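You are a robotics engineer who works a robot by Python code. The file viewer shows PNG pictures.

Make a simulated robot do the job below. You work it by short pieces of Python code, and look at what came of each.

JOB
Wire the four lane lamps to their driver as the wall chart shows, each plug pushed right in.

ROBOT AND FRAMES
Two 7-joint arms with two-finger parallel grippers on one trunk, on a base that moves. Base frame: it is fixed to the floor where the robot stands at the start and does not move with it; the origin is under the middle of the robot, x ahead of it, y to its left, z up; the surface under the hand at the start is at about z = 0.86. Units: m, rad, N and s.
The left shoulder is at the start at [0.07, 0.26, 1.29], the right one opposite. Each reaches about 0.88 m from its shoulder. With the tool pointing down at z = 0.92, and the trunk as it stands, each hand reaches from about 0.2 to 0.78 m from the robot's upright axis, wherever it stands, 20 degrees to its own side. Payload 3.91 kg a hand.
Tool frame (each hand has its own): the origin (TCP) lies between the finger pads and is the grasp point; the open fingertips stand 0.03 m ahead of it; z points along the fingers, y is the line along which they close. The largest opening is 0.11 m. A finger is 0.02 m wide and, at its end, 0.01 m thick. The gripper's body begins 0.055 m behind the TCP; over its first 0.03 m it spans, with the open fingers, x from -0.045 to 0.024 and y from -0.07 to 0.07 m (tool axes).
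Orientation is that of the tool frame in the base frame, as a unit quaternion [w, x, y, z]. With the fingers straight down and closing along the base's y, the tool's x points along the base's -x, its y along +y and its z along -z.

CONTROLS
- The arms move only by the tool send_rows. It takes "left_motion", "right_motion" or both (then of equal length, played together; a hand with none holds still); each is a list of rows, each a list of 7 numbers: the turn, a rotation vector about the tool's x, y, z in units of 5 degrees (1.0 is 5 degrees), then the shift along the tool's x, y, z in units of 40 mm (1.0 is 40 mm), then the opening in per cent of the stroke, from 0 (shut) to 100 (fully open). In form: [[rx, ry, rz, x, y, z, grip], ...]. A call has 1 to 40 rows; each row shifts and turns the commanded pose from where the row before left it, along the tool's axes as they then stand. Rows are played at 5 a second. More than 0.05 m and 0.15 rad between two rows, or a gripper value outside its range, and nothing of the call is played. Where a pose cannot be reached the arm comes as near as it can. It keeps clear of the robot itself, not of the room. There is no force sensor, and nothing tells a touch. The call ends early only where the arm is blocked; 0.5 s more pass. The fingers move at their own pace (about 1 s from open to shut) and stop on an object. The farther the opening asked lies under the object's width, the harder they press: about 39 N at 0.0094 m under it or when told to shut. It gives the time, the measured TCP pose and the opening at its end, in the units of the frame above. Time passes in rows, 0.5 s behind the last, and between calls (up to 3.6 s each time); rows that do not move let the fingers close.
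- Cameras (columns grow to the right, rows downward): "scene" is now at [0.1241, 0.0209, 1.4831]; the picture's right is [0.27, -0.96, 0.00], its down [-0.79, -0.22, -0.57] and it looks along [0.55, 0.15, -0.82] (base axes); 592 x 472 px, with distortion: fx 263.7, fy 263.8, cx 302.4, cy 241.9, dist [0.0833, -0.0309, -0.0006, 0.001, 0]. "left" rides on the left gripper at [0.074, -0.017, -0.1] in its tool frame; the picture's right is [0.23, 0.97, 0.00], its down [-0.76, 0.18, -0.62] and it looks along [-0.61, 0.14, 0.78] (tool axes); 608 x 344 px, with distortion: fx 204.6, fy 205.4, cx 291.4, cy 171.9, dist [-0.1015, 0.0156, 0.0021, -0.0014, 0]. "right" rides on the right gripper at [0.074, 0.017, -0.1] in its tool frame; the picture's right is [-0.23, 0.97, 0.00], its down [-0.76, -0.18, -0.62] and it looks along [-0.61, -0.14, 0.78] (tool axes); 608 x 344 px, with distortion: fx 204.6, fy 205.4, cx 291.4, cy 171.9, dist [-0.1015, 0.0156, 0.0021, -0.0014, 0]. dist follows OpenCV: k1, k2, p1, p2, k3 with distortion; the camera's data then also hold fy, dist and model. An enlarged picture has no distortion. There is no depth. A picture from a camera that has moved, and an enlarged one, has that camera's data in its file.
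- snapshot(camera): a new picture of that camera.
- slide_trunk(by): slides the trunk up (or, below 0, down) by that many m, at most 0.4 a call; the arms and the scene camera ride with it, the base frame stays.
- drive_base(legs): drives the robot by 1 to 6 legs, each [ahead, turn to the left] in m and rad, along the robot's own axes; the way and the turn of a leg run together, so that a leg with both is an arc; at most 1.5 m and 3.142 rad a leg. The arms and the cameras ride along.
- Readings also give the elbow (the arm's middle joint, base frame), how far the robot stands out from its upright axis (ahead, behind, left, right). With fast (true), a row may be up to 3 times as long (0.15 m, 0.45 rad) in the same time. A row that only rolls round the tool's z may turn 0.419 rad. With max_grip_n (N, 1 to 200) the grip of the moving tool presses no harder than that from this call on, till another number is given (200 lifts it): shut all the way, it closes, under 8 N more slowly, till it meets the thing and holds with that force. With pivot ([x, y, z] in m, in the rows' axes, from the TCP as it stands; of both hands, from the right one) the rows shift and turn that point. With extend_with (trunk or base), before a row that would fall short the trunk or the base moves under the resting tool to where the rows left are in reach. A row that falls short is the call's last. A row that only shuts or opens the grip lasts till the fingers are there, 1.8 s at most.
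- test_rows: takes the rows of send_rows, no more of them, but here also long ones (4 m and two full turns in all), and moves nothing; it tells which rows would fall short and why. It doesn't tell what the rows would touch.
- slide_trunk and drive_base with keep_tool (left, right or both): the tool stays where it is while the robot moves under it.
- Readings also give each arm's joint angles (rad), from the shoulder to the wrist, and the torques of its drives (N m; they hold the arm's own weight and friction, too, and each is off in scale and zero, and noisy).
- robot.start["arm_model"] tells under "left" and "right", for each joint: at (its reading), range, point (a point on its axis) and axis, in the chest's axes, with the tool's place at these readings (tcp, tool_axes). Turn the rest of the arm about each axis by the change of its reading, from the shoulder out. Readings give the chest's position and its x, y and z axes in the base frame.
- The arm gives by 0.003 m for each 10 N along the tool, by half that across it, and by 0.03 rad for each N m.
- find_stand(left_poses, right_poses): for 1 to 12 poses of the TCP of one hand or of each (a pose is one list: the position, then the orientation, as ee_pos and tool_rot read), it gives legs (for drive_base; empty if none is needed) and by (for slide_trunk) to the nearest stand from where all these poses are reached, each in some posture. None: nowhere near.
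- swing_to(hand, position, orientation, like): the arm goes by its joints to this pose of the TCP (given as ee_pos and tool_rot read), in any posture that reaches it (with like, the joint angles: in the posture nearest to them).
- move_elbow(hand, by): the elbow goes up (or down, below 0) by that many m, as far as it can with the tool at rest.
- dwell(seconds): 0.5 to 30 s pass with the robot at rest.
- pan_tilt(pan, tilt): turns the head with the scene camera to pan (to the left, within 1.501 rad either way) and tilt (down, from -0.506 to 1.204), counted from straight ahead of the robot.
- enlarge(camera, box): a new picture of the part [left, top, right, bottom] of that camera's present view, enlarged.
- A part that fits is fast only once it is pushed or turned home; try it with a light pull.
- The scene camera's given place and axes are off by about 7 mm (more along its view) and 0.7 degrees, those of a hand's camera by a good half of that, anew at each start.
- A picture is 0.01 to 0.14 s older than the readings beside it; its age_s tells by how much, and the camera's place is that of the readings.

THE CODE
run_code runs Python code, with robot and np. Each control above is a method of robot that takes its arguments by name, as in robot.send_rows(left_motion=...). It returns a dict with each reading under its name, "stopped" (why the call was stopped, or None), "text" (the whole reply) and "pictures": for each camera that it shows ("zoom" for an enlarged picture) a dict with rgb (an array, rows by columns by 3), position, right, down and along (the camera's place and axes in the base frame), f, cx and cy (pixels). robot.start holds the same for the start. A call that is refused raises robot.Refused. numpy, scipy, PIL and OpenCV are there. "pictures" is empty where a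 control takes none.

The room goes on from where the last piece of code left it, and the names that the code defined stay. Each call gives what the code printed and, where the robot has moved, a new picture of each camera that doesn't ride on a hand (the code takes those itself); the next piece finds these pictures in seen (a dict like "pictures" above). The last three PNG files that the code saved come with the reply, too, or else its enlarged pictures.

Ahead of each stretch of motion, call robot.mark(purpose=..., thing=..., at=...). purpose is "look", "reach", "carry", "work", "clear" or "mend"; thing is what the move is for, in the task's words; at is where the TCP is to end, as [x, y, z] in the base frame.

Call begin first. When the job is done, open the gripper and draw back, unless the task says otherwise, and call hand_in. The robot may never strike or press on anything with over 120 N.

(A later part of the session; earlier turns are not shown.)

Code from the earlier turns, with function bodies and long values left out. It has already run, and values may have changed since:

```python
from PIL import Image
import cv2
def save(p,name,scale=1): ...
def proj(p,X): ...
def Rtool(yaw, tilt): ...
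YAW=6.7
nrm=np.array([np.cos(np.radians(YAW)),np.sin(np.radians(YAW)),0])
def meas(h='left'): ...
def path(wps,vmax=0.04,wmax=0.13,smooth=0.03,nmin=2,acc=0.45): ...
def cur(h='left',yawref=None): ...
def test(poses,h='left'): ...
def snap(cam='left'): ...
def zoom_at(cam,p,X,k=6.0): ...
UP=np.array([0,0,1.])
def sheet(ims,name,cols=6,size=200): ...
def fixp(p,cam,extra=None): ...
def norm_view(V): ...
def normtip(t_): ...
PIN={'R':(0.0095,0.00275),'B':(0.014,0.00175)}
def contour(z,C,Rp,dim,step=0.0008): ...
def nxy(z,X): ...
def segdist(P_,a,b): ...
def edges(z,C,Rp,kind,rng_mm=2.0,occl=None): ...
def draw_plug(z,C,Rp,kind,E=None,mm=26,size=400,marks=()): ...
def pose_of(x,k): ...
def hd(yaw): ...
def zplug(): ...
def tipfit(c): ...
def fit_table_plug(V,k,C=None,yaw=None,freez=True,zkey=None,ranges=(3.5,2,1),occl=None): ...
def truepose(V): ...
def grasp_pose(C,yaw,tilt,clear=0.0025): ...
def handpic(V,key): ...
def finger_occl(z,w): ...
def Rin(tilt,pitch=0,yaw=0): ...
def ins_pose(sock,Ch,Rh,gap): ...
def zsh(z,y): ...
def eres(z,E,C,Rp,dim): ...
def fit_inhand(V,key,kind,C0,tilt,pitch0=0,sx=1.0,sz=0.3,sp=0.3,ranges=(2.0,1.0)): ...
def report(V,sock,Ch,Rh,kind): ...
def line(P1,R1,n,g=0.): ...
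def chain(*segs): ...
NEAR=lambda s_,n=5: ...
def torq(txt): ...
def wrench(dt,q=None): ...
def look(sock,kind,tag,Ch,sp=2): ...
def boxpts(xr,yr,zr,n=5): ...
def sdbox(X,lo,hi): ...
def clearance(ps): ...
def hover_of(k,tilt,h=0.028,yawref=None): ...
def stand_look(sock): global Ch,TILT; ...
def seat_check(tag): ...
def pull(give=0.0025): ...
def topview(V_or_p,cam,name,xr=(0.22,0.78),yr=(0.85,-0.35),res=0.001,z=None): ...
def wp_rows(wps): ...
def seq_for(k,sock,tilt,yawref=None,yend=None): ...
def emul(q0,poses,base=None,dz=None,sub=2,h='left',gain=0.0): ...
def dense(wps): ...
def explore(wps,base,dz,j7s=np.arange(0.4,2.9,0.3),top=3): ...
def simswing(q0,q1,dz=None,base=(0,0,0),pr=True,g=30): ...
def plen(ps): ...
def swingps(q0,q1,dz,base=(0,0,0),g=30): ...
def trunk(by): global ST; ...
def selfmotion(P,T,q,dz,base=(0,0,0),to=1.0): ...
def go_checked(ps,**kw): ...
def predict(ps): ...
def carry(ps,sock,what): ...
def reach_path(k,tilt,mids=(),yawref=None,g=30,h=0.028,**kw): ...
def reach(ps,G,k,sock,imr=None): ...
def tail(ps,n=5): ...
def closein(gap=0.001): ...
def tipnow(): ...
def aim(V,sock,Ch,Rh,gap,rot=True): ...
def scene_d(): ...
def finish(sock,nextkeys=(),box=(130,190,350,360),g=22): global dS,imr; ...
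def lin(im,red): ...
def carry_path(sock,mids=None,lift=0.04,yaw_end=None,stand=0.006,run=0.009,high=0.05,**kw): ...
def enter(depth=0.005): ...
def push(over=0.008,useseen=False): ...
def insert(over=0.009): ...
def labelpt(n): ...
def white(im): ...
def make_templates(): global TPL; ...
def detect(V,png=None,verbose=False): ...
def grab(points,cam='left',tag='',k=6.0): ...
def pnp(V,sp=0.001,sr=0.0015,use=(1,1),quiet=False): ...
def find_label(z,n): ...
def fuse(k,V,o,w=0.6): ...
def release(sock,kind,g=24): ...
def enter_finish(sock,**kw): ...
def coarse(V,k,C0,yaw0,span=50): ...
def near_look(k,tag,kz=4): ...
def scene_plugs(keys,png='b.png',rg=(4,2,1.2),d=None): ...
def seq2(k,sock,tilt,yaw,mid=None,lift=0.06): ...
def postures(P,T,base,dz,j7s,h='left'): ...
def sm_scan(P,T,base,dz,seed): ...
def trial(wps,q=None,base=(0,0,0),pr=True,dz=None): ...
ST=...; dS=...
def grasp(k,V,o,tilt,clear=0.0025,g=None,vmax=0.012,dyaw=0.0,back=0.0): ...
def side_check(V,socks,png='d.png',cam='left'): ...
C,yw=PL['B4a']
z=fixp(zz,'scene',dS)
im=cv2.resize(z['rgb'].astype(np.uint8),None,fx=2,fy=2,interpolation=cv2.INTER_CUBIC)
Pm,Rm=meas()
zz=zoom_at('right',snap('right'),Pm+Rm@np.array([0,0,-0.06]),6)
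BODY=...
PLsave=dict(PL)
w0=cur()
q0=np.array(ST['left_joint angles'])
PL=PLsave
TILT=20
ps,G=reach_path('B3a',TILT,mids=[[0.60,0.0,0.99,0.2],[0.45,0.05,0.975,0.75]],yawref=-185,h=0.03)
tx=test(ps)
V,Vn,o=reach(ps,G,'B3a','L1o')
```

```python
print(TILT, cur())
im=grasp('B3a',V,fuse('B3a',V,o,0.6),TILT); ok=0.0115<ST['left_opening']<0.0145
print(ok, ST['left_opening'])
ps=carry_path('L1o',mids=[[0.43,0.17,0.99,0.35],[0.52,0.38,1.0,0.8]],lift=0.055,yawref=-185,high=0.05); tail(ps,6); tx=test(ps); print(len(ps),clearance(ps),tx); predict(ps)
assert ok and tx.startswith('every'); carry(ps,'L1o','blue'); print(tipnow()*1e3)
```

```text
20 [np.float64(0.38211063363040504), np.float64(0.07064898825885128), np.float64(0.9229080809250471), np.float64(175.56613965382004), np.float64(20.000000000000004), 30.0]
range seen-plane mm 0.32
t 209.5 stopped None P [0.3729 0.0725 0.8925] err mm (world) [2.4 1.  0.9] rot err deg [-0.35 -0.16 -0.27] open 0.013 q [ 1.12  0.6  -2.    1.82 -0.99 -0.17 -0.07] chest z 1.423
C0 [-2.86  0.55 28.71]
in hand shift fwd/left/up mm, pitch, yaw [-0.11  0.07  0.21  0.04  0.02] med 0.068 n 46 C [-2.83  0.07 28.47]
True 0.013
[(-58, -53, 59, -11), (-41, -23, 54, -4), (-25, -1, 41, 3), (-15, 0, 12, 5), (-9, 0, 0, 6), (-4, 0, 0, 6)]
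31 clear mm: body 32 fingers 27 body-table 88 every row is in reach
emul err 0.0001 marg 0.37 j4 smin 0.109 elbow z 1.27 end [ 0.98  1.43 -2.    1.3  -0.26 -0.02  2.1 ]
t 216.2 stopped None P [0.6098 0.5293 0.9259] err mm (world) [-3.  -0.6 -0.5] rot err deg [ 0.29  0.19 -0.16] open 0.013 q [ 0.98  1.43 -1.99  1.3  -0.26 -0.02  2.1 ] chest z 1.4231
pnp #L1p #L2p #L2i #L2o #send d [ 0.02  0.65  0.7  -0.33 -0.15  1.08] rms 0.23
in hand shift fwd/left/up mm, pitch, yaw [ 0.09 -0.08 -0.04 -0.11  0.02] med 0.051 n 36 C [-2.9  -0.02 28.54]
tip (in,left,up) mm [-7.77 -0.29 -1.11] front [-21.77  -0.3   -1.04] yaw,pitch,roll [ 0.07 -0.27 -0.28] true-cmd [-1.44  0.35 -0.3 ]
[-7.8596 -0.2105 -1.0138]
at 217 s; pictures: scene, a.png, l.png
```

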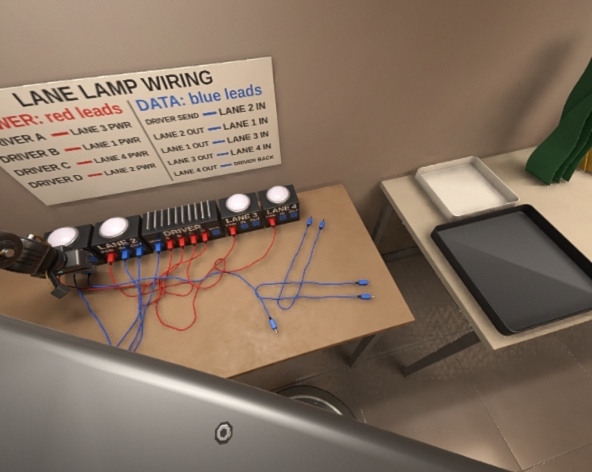

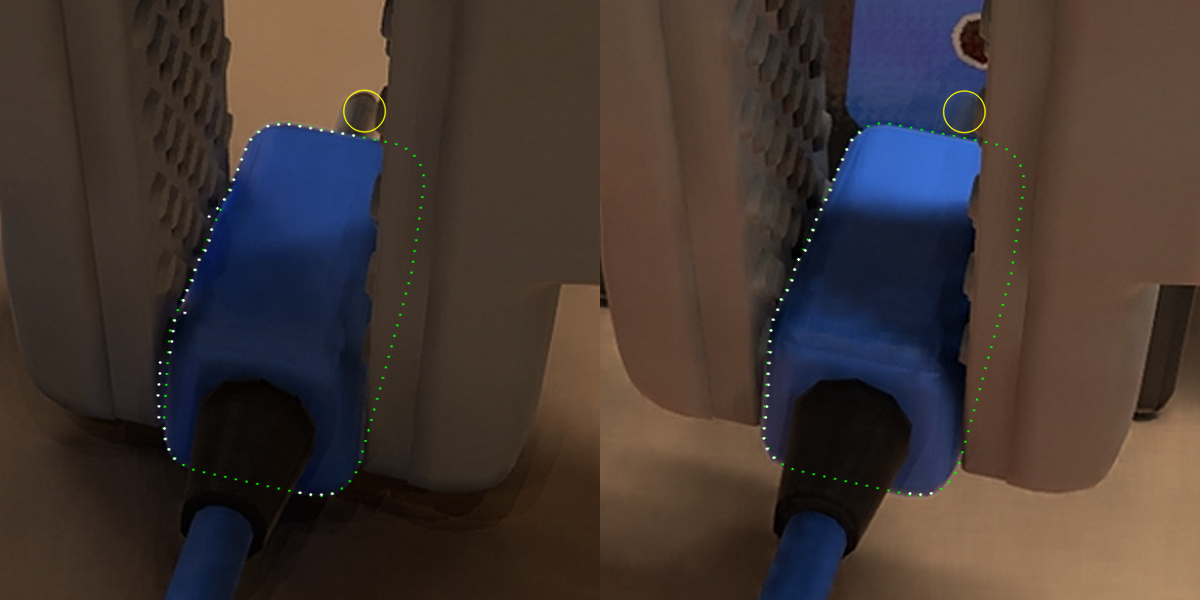

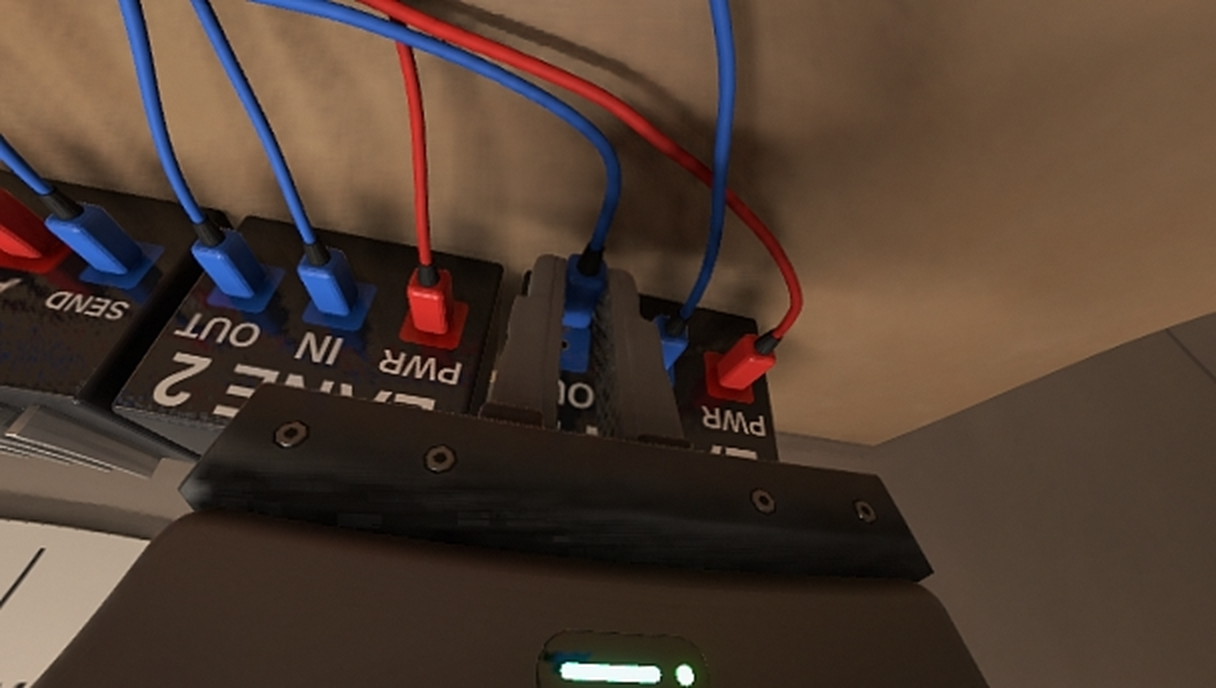

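```python
import inspect
enter_finish('L1o',nextkeys=('B3b','B5a','B5b','B4a','B4b'),box=(100,190,400,370),g=22)
```

```text
t 217.9 stopped None P [0.6246 0.5313 0.9263] err mm (world) [-1. -0. -1.] rot err deg [ 0.22  0.27 -0.21] open 0.013 q [ 0.98  1.41 -1.98  1.25 -0.28  0.    2.1 ] chest z 1.423
force [2.6 1.2 4.6]
pnp #L1p #L2p #L2i #L2o #send d [ 0.35  0.04 -0.66 -0.13  0.17  0.62] rms 0.17
in hand shift fwd/left/up mm, pitch, yaw [ 0.09 -0.11 -0.05  0.09  0.  ] med 0.064 n 34 C [-2.89 -0.05 28.54]
tip (in,left,up) mm [ 4.7   0.26 -0.35] front [-9.3   0.23 -0.33] yaw,pitch,roll [ 0.12 -0.09 -0.02] true-cmd [-1.77  0.63 -0.46]
[ 4.6127  0.3685 -0.3436]
t 219.4 stopped None P [0.6358 0.5327 0.9263] err mm (world) [-8.  -0.2 -1.2] rot err deg [ 0.21  1.07 -0.03] open 0.013 q [ 0.99  1.38 -1.97  1.18 -0.31  0.05  2.09] chest z 1.4222
force [13.9  4.6  1.7]
pnp #L1p #L2p #L2i #L2o d [ 0.7  -0.12 -0.79 -0.06  0.21  0.66] rms 0.14
in hand shift fwd/left/up mm, pitch, yaw [ 0.07 -0.11 -0.04  0.16  0.01] med 0.081 n 33 C [-2.88 -0.05 28.53]
tip (in,left,up) mm [15.37  0.22 -0.55] front [ 1.37  0.23 -0.38] yaw,pitch,roll [-0.06 -0.71 -0.04] true-cmd [-9.11  1.01 -0.44]
depth (ray-corrected) 0.71 give -9.1
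t 220.3 stopped None P [0.634  0.5323 0.9272] err mm (world) [ 2.2  0.7 -0.3] rot err deg [ 0.02 -0.11 -0.13] open 0.013 q [ 0.98  1.4  -1.97  1.22 -0.29  0.02  2.1 ] chest z 1.4233
force [-3.5 -1.   6. ]
pnp #L1p #L2p #L2i #L2o d [ 0.54 -0.33 -0.03 -0.02  0.53  0.42] rms 0.22
in hand shift fwd/left/up mm, pitch, yaw [ 0.08 -0.1  -0.04  0.38  0.01] med 0.069 n 32 C [-2.89 -0.03 28.54]
tip (in,left,up) mm [15.41  0.24 -0.24] front [ 1.41  0.2  -0.4 ] yaw,pitch,roll [0.14 0.64 0.09] true-cmd [ 2.51  0.82 -1.04]
after pull 0.04 mm
t 222.1 stopped None P [0.6182 0.5314 0.9626] err mm (world) [-1.6  1.   0.1] rot err deg [-0.17 -0.11 -0.18] open 0.0238 q [ 1.04  1.51 -1.92  1.37 -0.39 -0.04  2.05] chest z 1.4241
pnp #L1p #L2p #L2i #L2o #send #A d [-0.11  0.4  -0.03 -0.23  0.54 -0.24] rms 0.19
pnp back L3i L3o L4i L4o #L2p #L2i #L2o #send #A #B #C #D #back #L3p #L3i #L3o #L4p #L4i #L4o d [ 0.78  0.12 -1.19 -1.12 -1.07  2.21] rms 0.24
B3b [0.3655 0.0157 0.8681] 198.4 rms 0.17 88 moved [  4.4 -13.6   0. ]
B5a [ 0.4432 -0.2719  0.8681] -98.5 rms 0.06 97 moved [-0.2 -0.3  0. ]
B5b [ 0.398  -0.2653  0.8681] -101.6 rms 0.06 97 moved [-0.3 -0.2  0. ]
B4a [ 0.7098 -0.1562  0.8681] -28.2 rms 0.1 89 moved [-0.  -0.1 -0. ]
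B4b [ 0.6883 -0.197   0.8681] -28.2 rms 0.09 88 moved [ 0.1 -0.1 -0. ]
at 222 s; pictures: scene, b.png, a.png, c.png
```

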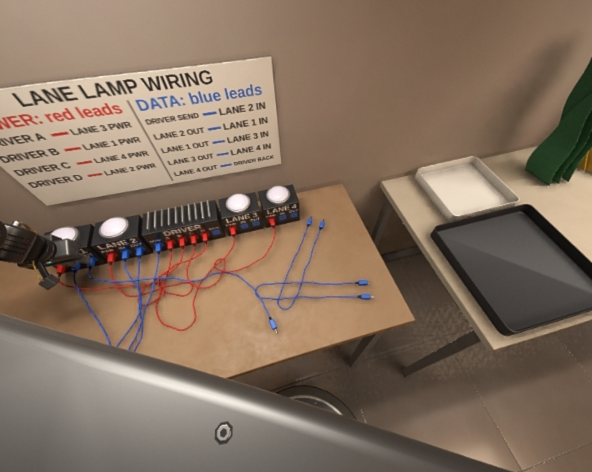

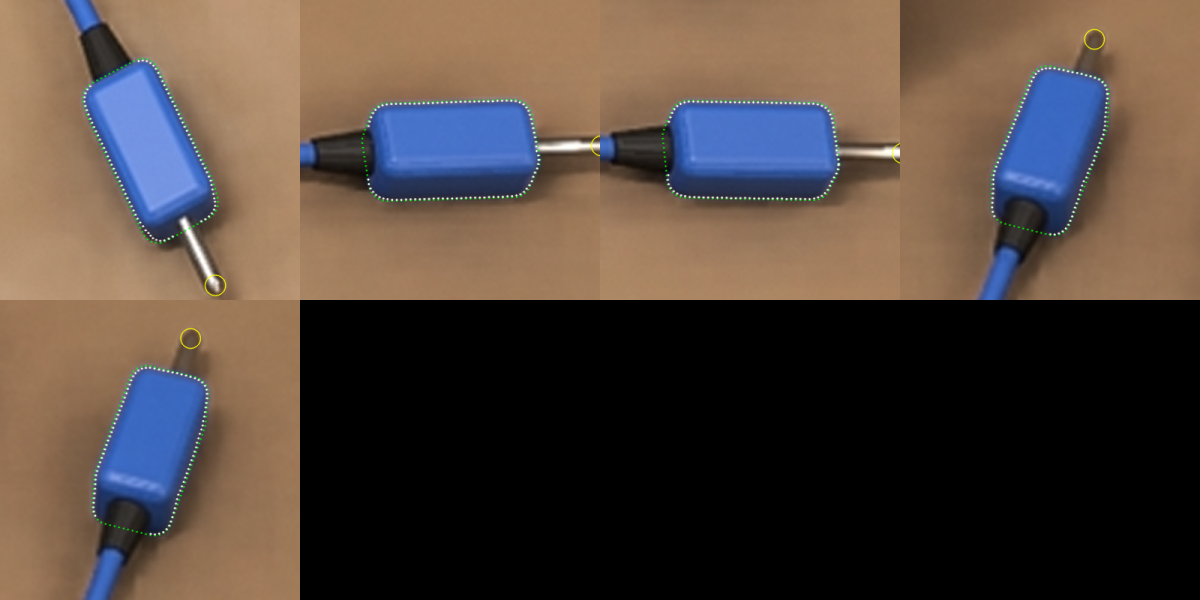

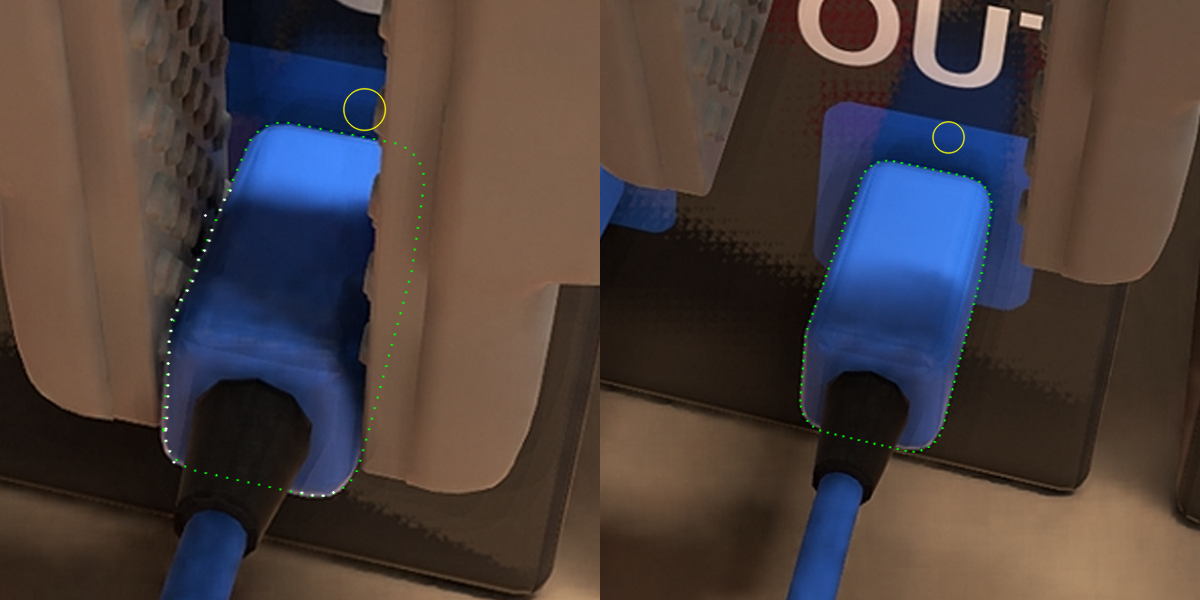

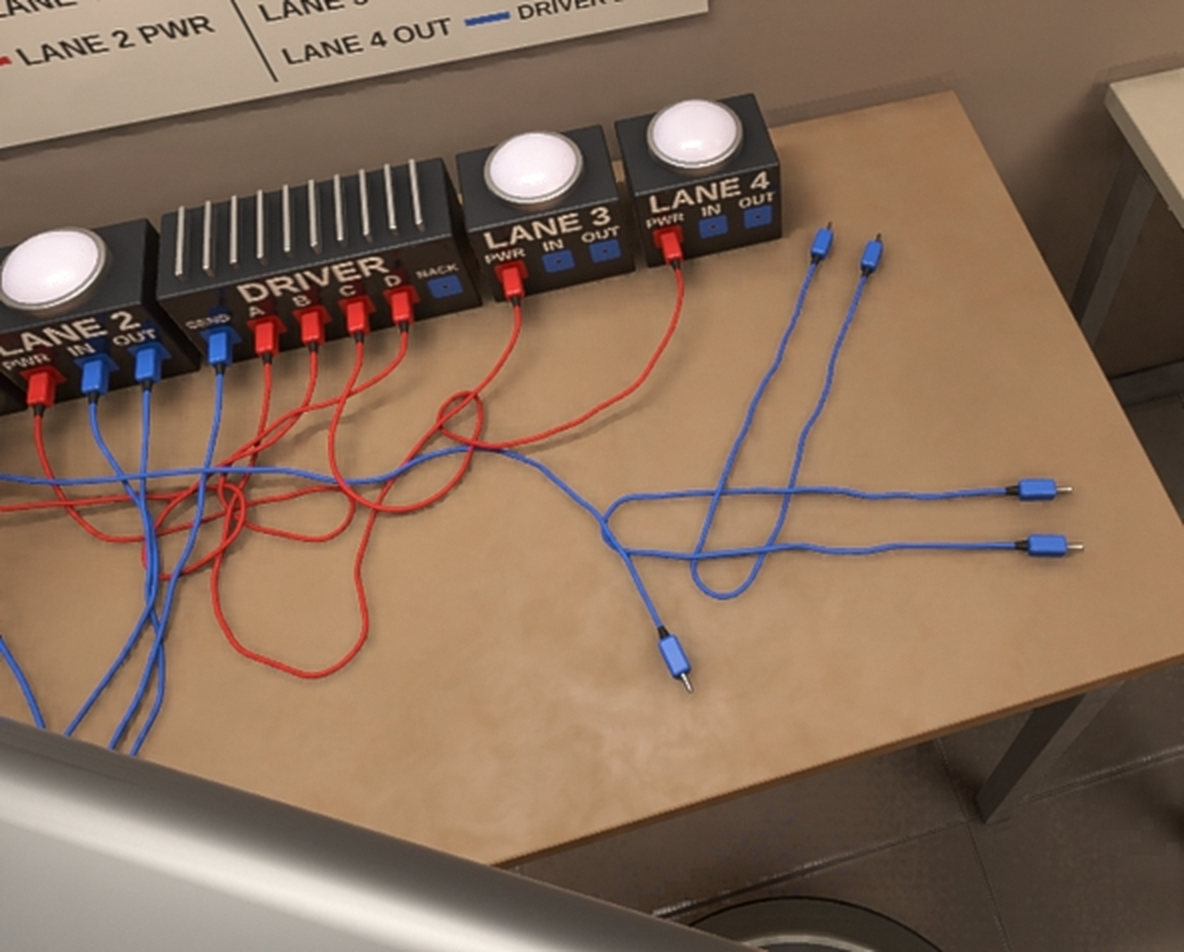

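```python
TILT=20
ps,G=reach_path('B3b',TILT,mids=[[0.55,0.45,1.0,0.12],[0.42,0.16,0.995,0.7]],yawref=-161,h=0.03,g=30); tail(ps,6); tx=test(ps); print(len(ps),clearance(ps),tx); predict(ps)
```

```text
[(35, 92, 56, -124), (28, 70, 47, -132), (21, 47, 38, -139), (15, 24, 29, -146), (8, 4, 19, -153), (2, 1, 6, -159)]
25 clear mm: body 58 fingers 28 body-table 105 every row is in reach
emul err 0.0001 marg 0.31 j4 smin 0.110 elbow z 1.28 end [ 1.15  0.6  -1.92  1.86 -0.95 -0.17  0.34]
at 222 s; pictures: scene
```

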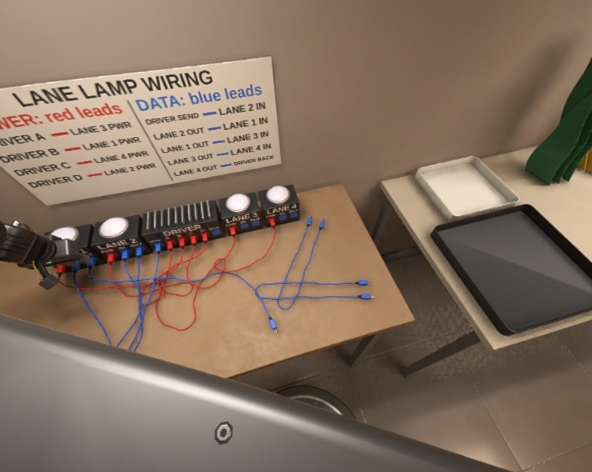

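```python
V,Vn,o=reach(ps,G,'B3b','L3i')
```

```text
t 227.4 stopped None P [0.3853 0.0218 0.9242] err mm (world) [-0.9 -0.8  1.3] rot err deg [-0.02 -0.18 -0.09] open 0.0327 q [ 1.17  0.6  -1.95  1.86 -0.93 -0.15  0.35] chest z 1.4245
B3b free z [0.3634 0.0154 0.867 ] dz mm -1.17 198.27 rms 0.22 87 moved [-2.  -0.4 -1.2] -0.1
true-cmd [-0.86 -0.35  2.07]
at 227 s; pictures: scene, a.png, l.png
```

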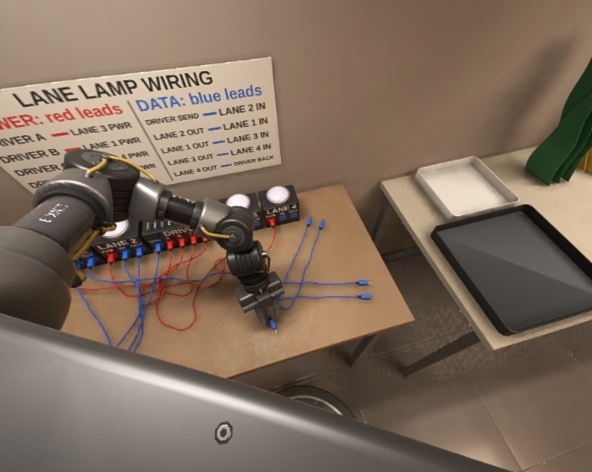

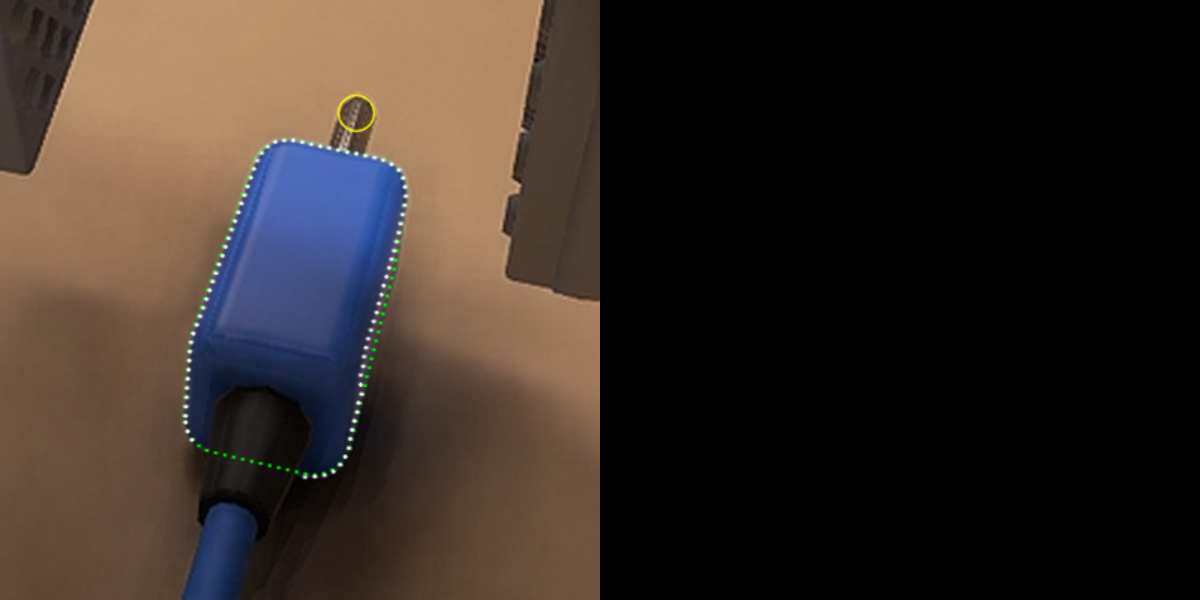

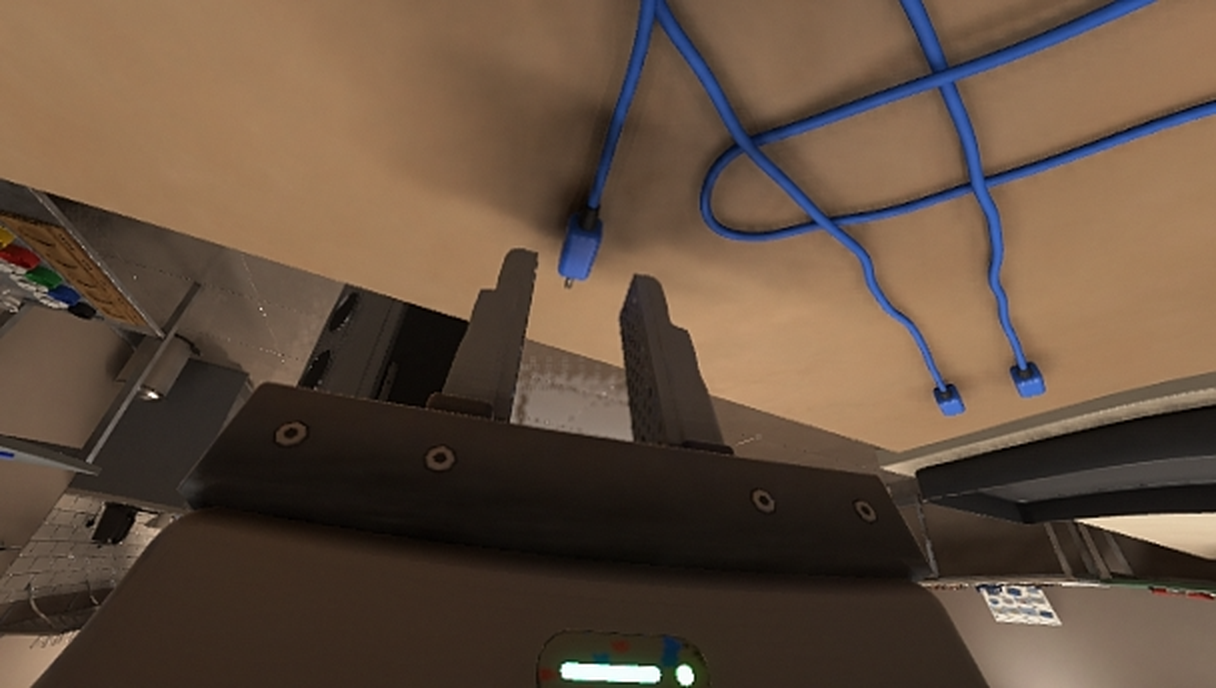

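```python
im=grasp('B3b',V,fuse('B3b',V,o,0.6),TILT); ok=0.0115<ST['left_opening']<0.0145
print(ok, ST['left_opening'])
ps=carry_path('L3i',mids=[[0.45,0.025,0.965,0.42],[0.55,0.045,0.97,0.8]],lift=0.045,yawref=-161,high=0.035); tail(ps,8); tx=test(ps); print(len(ps),clearance(ps),tx); predict(ps)
sheet([im],'a.png',1,600)
```

```text
range seen-plane mm 1.67
t 229.5 stopped None P [0.3762 0.0185 0.8949] err mm (world) [ 0.3 -1.2  2.7] rot err deg [-0.26  0.25 -0.22] open 0.0129 q [ 1.12  0.56 -1.99  1.8  -0.87 -0.19  0.32] chest z 1.4241
C0 [-1.85 -0.59 29.46]
in hand shift fwd/left/up mm, pitch, yaw [-0.63  0.04  0.16  0.06 -0.04] med 0.075 n 45 C [-1.31  0.04 29.09]
True 0.0129
[(-113, -11, 42, -28), (-94, -8, 41, -21), (-73, -6, 39, -14), (-52, -3, 37, -6), (-31, -1, 33, 1), (-16, 0, 12, 5), (-9, 0, 0, 6), (-4, 0, 0, 6)]
27 clear mm: body 31 fingers 26 body-table 88 every row is in reach
emul err 0.0001 marg 0.18 j7 smin 0.088 elbow z 1.27 end [ 1.11  0.65 -1.65  1.39 -1.   -0.61  2.74]
at 230 s; pictures: scene, a.png
```

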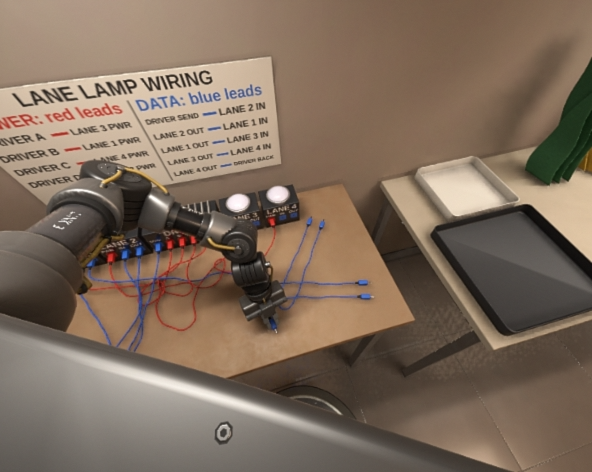

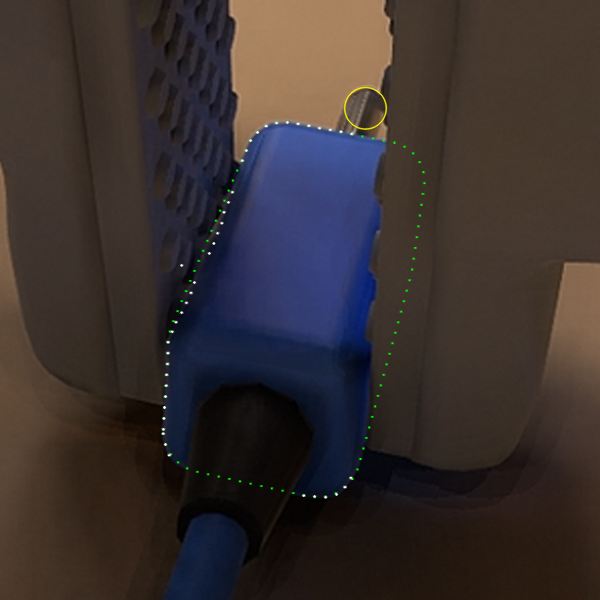

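```python
carry(ps,'L3i','blue'); print(tipnow()*1e3)
```

```text
t 235.4 stopped None P [0.6613 0.0677 0.9284] err mm (world) [0.  0.5 0.9] rot err deg [ 0.2  -0.29 -0.15] open 0.0129 q [ 1.12  0.65 -1.65  1.4  -1.   -0.62  2.74] chest z 1.4242
pnp back L3o L4i L4o #A #B #C #D #back #L3o #L4p #L4i #L4o d [-0.15 -0.28  0.5  -0.22  0.73 -0.39] rms 0.43
in hand shift fwd/left/up mm, pitch, yaw [-0.14 -0.06 -0.07 -0.14 -0.04] med 0.046 n 38 C [-1.15 -0.02 29.11]
tip (in,left,up) mm [-5.95 -0.07  0.82] front [-19.95  -0.09   0.8 ] yaw,pitch,roll [ 0.08  0.1  -0.2 ] true-cmd [0.42 0.49 1.39]
[-5.8127  0.0085  0.9599]
at 236 s; pictures: scene, a.png, l.png
```

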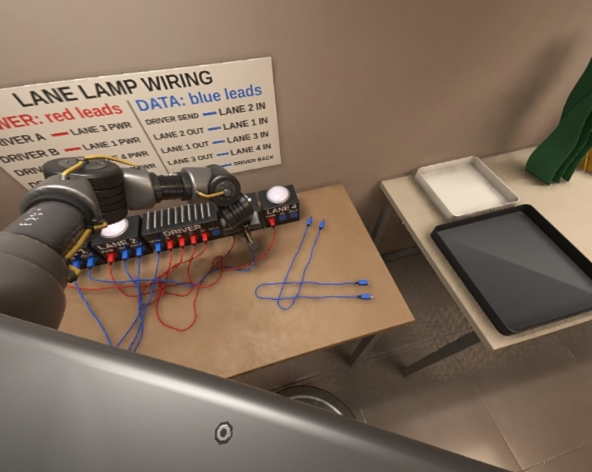

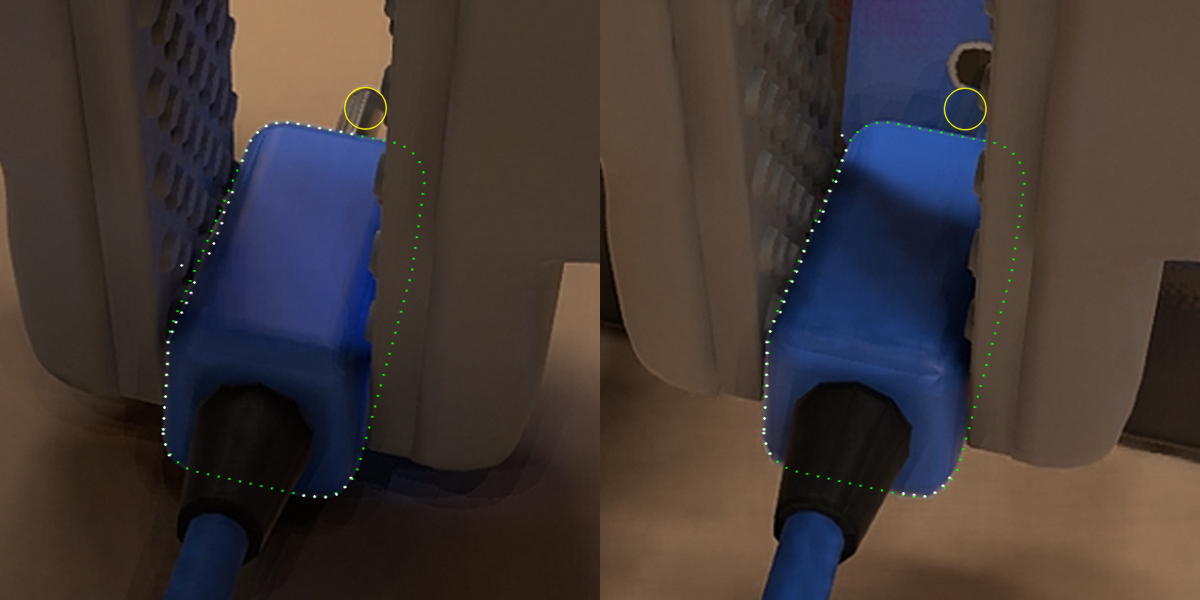

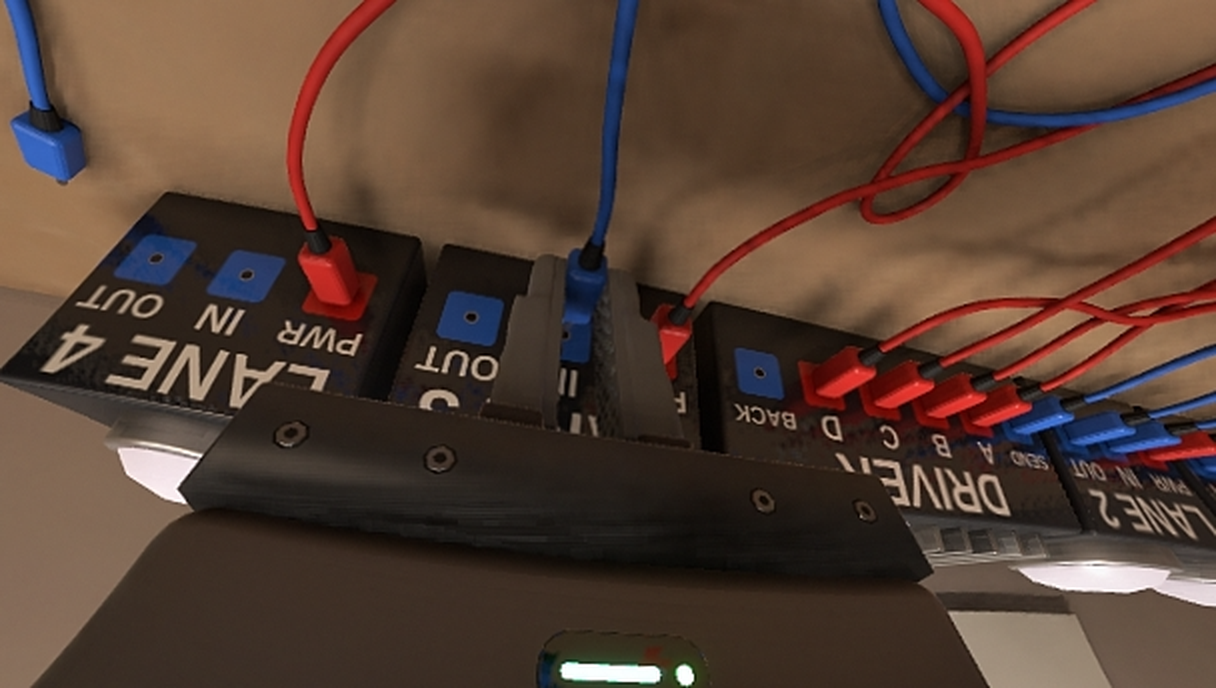

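```python
enter_finish('L3i',nextkeys=('B5a','B5b','B4a','B4b'),box=(130,190,400,370),g=22)
```

```text
t 236.7 stopped None P [0.6706 0.0691 0.9274] err mm (world) [-1.5  0.8  0.6] rot err deg [ 0.14  0.37 -0.22] open 0.0129 q [ 1.12  0.65 -1.65  1.35 -1.   -0.58  2.7 ] chest z 1.4242
force [ 2.1 -0.2 -0.4]
pnp back L3o L4i L4o #A #B #C #D #back #L3o #L4p #L4i #L4o d [-0.34  0.15  0.42 -0.21 -0.5   0.25] rms 0.33
in hand shift fwd/left/up mm, pitch, yaw [-0.14 -0.09 -0.08 -0.28 -0.01] med 0.065 n 38 C [-1.15 -0.05 29.12]
tip (in,left,up) mm [ 3.62  0.23 -0.88] front [-10.38   0.22  -0.7 ] yaw,pitch,roll [ 0.04 -0.74 -0.11] true-cmd [-0.55  0.82  1.  ]
[ 3.7672  0.3215 -0.6641]
t 238.4 stopped None P [0.6838 0.0694 0.9267] err mm (world) [-7.3 -0.6 -0.5] rot err deg [0.25 1.11 0.19] open 0.0129 q [ 1.13  0.63 -1.64  1.28 -0.98 -0.54  2.65] chest z 1.4239
force [18.3  0.8  1.7]
pnp back L3o L4i L4o #A #B #C #D #back #L3o #L4p #L4i #L4o d [-0.41  0.38 -0.24 -0.83  1.11  1.47] rms 0.35
in hand shift fwd/left/up mm, pitch, yaw [-0.07 -0.06 -0.05  0.43  0.01] med 0.049 n 35 C [-1.23 -0.02 29.11]
tip (in,left,up) mm [15.22  0.09 -0.59] front [ 1.22  0.16 -0.47] yaw,pitch,roll [-0.29 -0.47  0.15] true-cmd [-7.92  1.05  0.82]
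depth (ray-corrected) 0.41 give -7.9
t 239.3 stopped None P [0.6834 0.0694 0.9262] err mm (world) [ 3.1  0.5 -1. ] rot err deg [ 0.14  0.07 -0.03] open 0.0129 q [ 1.12  0.64 -1.64  1.31 -0.98 -0.58  2.67] chest z 1.4227
force [0.1 0.5 2.6]
pnp back L3o L4i L4o #A #B #C #D #back #L3o #L4p #L4i #L4o d [ 0.15  0.02 -0.18 -0.38  0.77  0.36] rms 0.33
in hand shift fwd/left/up mm, pitch, yaw [-0.15 -0.04 -0.05  0.29  0.  ] med 0.062 n 35 C [-1.15  0.   29.09]
tip (in,left,up) mm [15.19  0.12 -0.55] front [ 1.19  0.15 -0.63] yaw,pitch,roll [-0.11  0.32  0.06] true-cmd [2.61 0.98 0.3 ]
after pull -0.04 mm
t 241.0 stopped None P [0.669  0.0689 0.9635] err mm (world) [0.7 1.2 1.3] rot err deg [-0.03  0.07  0.03] open 0.0237 q [ 1.18  0.68 -1.63  1.46 -1.1  -0.6   2.8 ] chest z 1.4204
pnp back L3o L4i L4o #A #B #C #D #back #L3i #L3o #L4p #L4i #L4o d [ 0.09 -0.6   0.02  0.09  0.15 -0.1 ] rms 0.34
pnp back L3o L4i L4o #L1o #L2p #L2i #L2o #send #A #B #C #D #back #L4p #L4i #L4o d [ 0.93  0.02 -0.96 -1.08 -1.28  2.25] rms 0.28
B5a [ 0.4431 -0.2718  0.8681] -98.6 rms 0.07 97 moved [-0.1  0.  -0. ]
B5b [ 0.398  -0.2653  0.8681] -101.2 rms 0.06 96 moved [-0.   0.1 -0. ]
B4a [ 0.7098 -0.1562  0.8681] -28.2 rms 0.11 89 moved [-0.  0.  0.]
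B4b [ 0.6883 -0.1969  0.8681] -28.2 rms 0.1 88 moved [-0.  0.  0.]
at 241 s; pictures: scene, b.png, a.png, c.png
```

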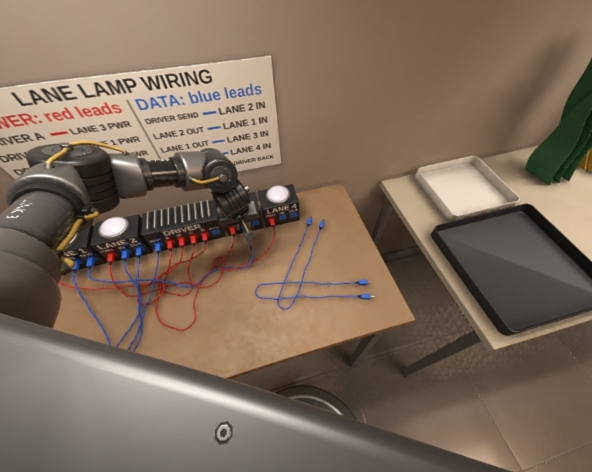

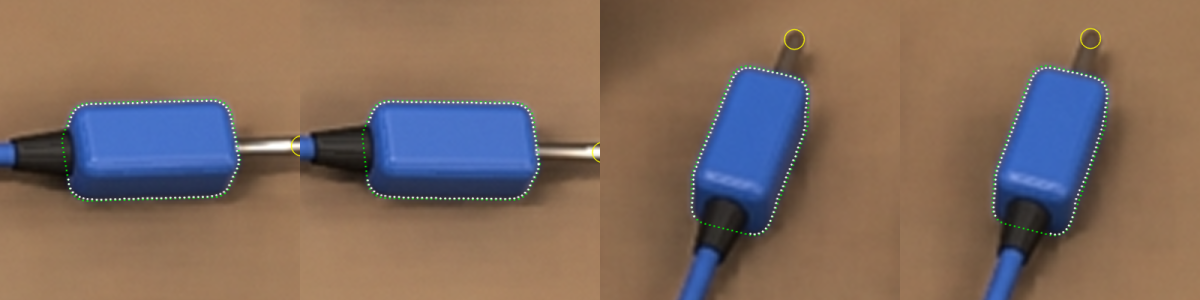

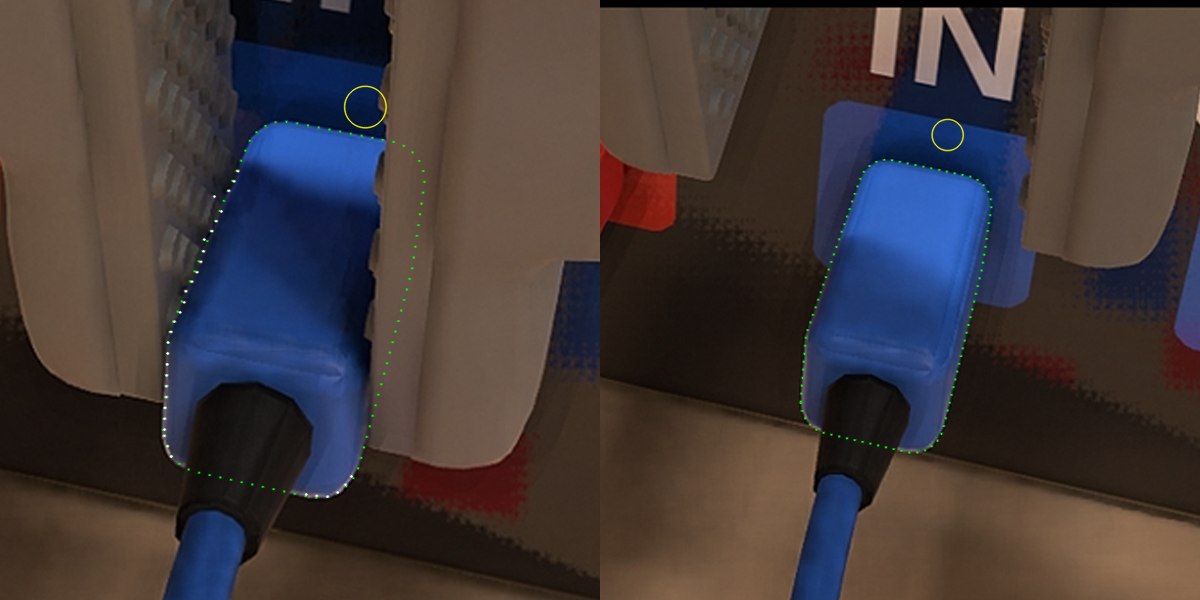

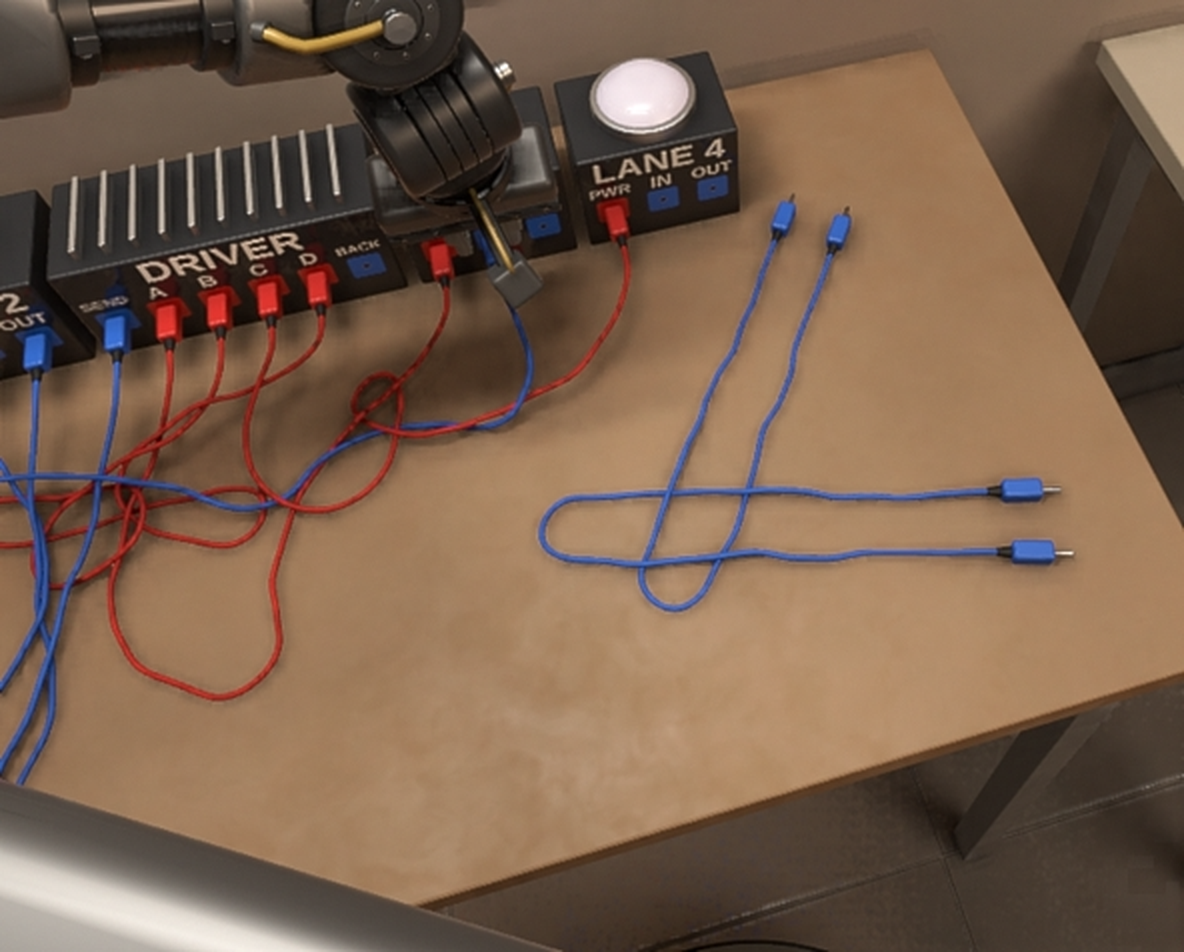

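```python
C,yw=PL['B4a']
for tilt in (25,28,30,33,36):
    row=[]
    for dy in (0,6,10,16):
        G=grasp_pose(C,yw+dy,tilt);R=Rtool(yw+dy,tilt)
        row.append((dy,clearance([(G,R,25),(G-R[:,2]*0.015,R,25),(G-R[:,2]*0.03,R,25)]).replace('clear mm: ','')))
    print(tilt,row)
print(BODY.min(0),BODY.max(0))
```

```text
25 [(0, 'body 0 fingers 4 body-table 68'), (6, 'body 0 fingers 3 body-table 68'), (10, 'body 0 fingers 5 body-table 68'), (16, 'body 0 fingers 8 body-table 68')]
28 [(0, 'body 0 fingers 3 body-table 61'), (6, 'body 1 fingers 4 body-table 61'), (10, 'body 1 fingers 6 body-table 61'), (16, 'body 3 fingers 9 body-table 61')]
30 [(0, 'body 0 fingers 3 body-table 56'), (6, 'body 1 fingers 5 body-table 56'), (10, 'body 1 fingers 7 body-table 56'), (16, 'body 7 fingers 10 body-table 56')]
33 [(0, 'body 1 fingers 3 body-table 49'), (6, 'body 2 fingers 6 body-table 49'), (10, 'body 5 fingers 8 body-table 49'), (16, 'body 11 fingers 11 body-table 49')]
36 [(0, 'body 1 fingers 4 body-table 42'), (6, 'body 6 fingers 7 body-table 42'), (10, 'body 10 fingers 9 body-table 42'), (16, 'body 16 fingers 12 body-table 42')]
[-0.045 -0.058 -0.135] [ 0.1    0.058 -0.055]
at 241 s; pictures: none, as the robot has not moved
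```

```python
TILT=35;DY=15
C,yw=PL['B4a'];G=grasp_pose(C,yw+DY,TILT);R=Rtool(yw+DY,TILT);H=G-R[:,2]*0.03
w0=cur(yawref=0);print(w0)
wps=[w0,[0.635,0.03,0.985,-3,25,25],[0.63,-0.11,0.975,-11,33,25],[*(H+UP*0.018-hd(yw+DY)*0.012),yw+DY,TILT,25],[*H,yw+DY,TILT,25]]
ps=path(wps,smooth=0.03);tail(ps,8);print(len(ps),clearance(ps),test(ps));predict(ps)
# look ahead
pg=path([[*H,yw+DY,TILT,25],[*G,yw+DY,TILT,25]],vmax=0.012)
Ch=R.T@(C-G);print(Ch*1e3)
Pi,Ri=ins_pose('L3o',Ch,Rin(TILT),PIN['B'][0]+0.006);print(Pi)
pre=Pi-nrm*0.009
pc=path([[*G,yw+DY,TILT,0],[*(G-hd(yw+DY)*0.02+UP*0.03),yw+DY,TILT,0],[0.615,-0.09,0.955,-6,TILT,0],[*(pre-nrm*0.018+UP*0.035),YAW-1,TILT,0],[*pre,YAW,TILT,0],[*(Pi+nrm*0.028),YAW,TILT,0]])
al=ps+pg+pc;print(len(al),clearance(pg),clearance(pc[:-3]));predict(al)
try: print(test(al))
except Exception as e: print(e)
```

```text
[np.float64(0.6683148778677199), np.float64(0.06766065715337626), np.float64(0.9621743060803689), np.float64(5.7298254637024115), np.float64(20.128447187442937), 22.0]
[(6, 207, 50, 4), (-14, 188, 62, -1), (-26, 154, 65, -5), (-31, 117, 62, -7), (-36, 79, 60, -9), (-38, 43, 54, -11), (-22, 18, 32, -12), (-7, 3, 11, -13)]
9 clear mm: body 39 fingers 23 body-table 69 every row is in reach
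emul err 0.0001 marg 0.15 j7 smin 0.098 elbow z 1.26 end [ 1.15  0.19 -1.82  1.01 -0.68 -0.69  2.43]
[-0.5857 -0.     31.2787]
[0.6584 0.0272 0.9265]
24 clear mm: body 13 fingers 11 body-table 44 clear mm: body 24 fingers 21 body-table 55
emul err 0.0001 marg 0.01 j7 smin 0.072 elbow z 1.24 end [ 1.09  0.56 -1.7   1.37 -0.85 -0.89  2.71]
every row is in reach
at 241 s; pictures: scene
```

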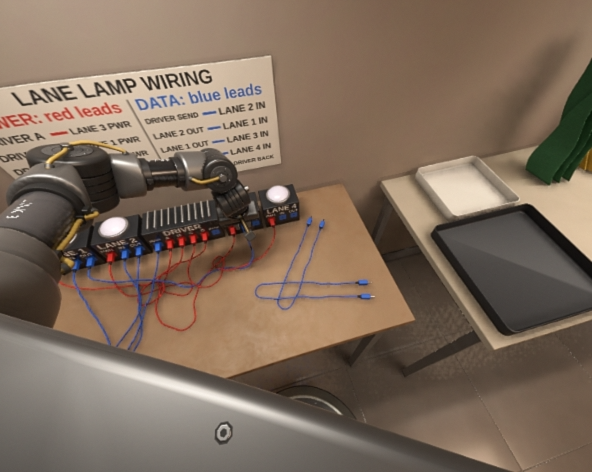

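```python
V,Vn,o=reach(ps,G,'B4a','L3o')
```

```text
t 243.3 stopped None P [ 0.6742 -0.1465  0.9205] err mm (world) [-0.9  1.6  2.5] rot err deg [-0.02  0.19 -0.3 ] open 0.0266 q [ 1.15  0.19 -1.81  1.01 -0.69 -0.68  2.43] chest z 1.4221
pnp L3o L4i L4o #L3i #L3o #L4p #L4i d [-0.66 -0.06  0.91  0.27 -0.51  0.78] rms 0.25
B4a free z [ 0.7097 -0.1562  0.8681] dz mm -0.06 -28.49 rms 0.041 81 moved [-0.2 -0.1 -0.1] -0.3
true-cmd [0.23 0.54 2.26]
at 243 s; pictures: scene, a.png, l.png
```

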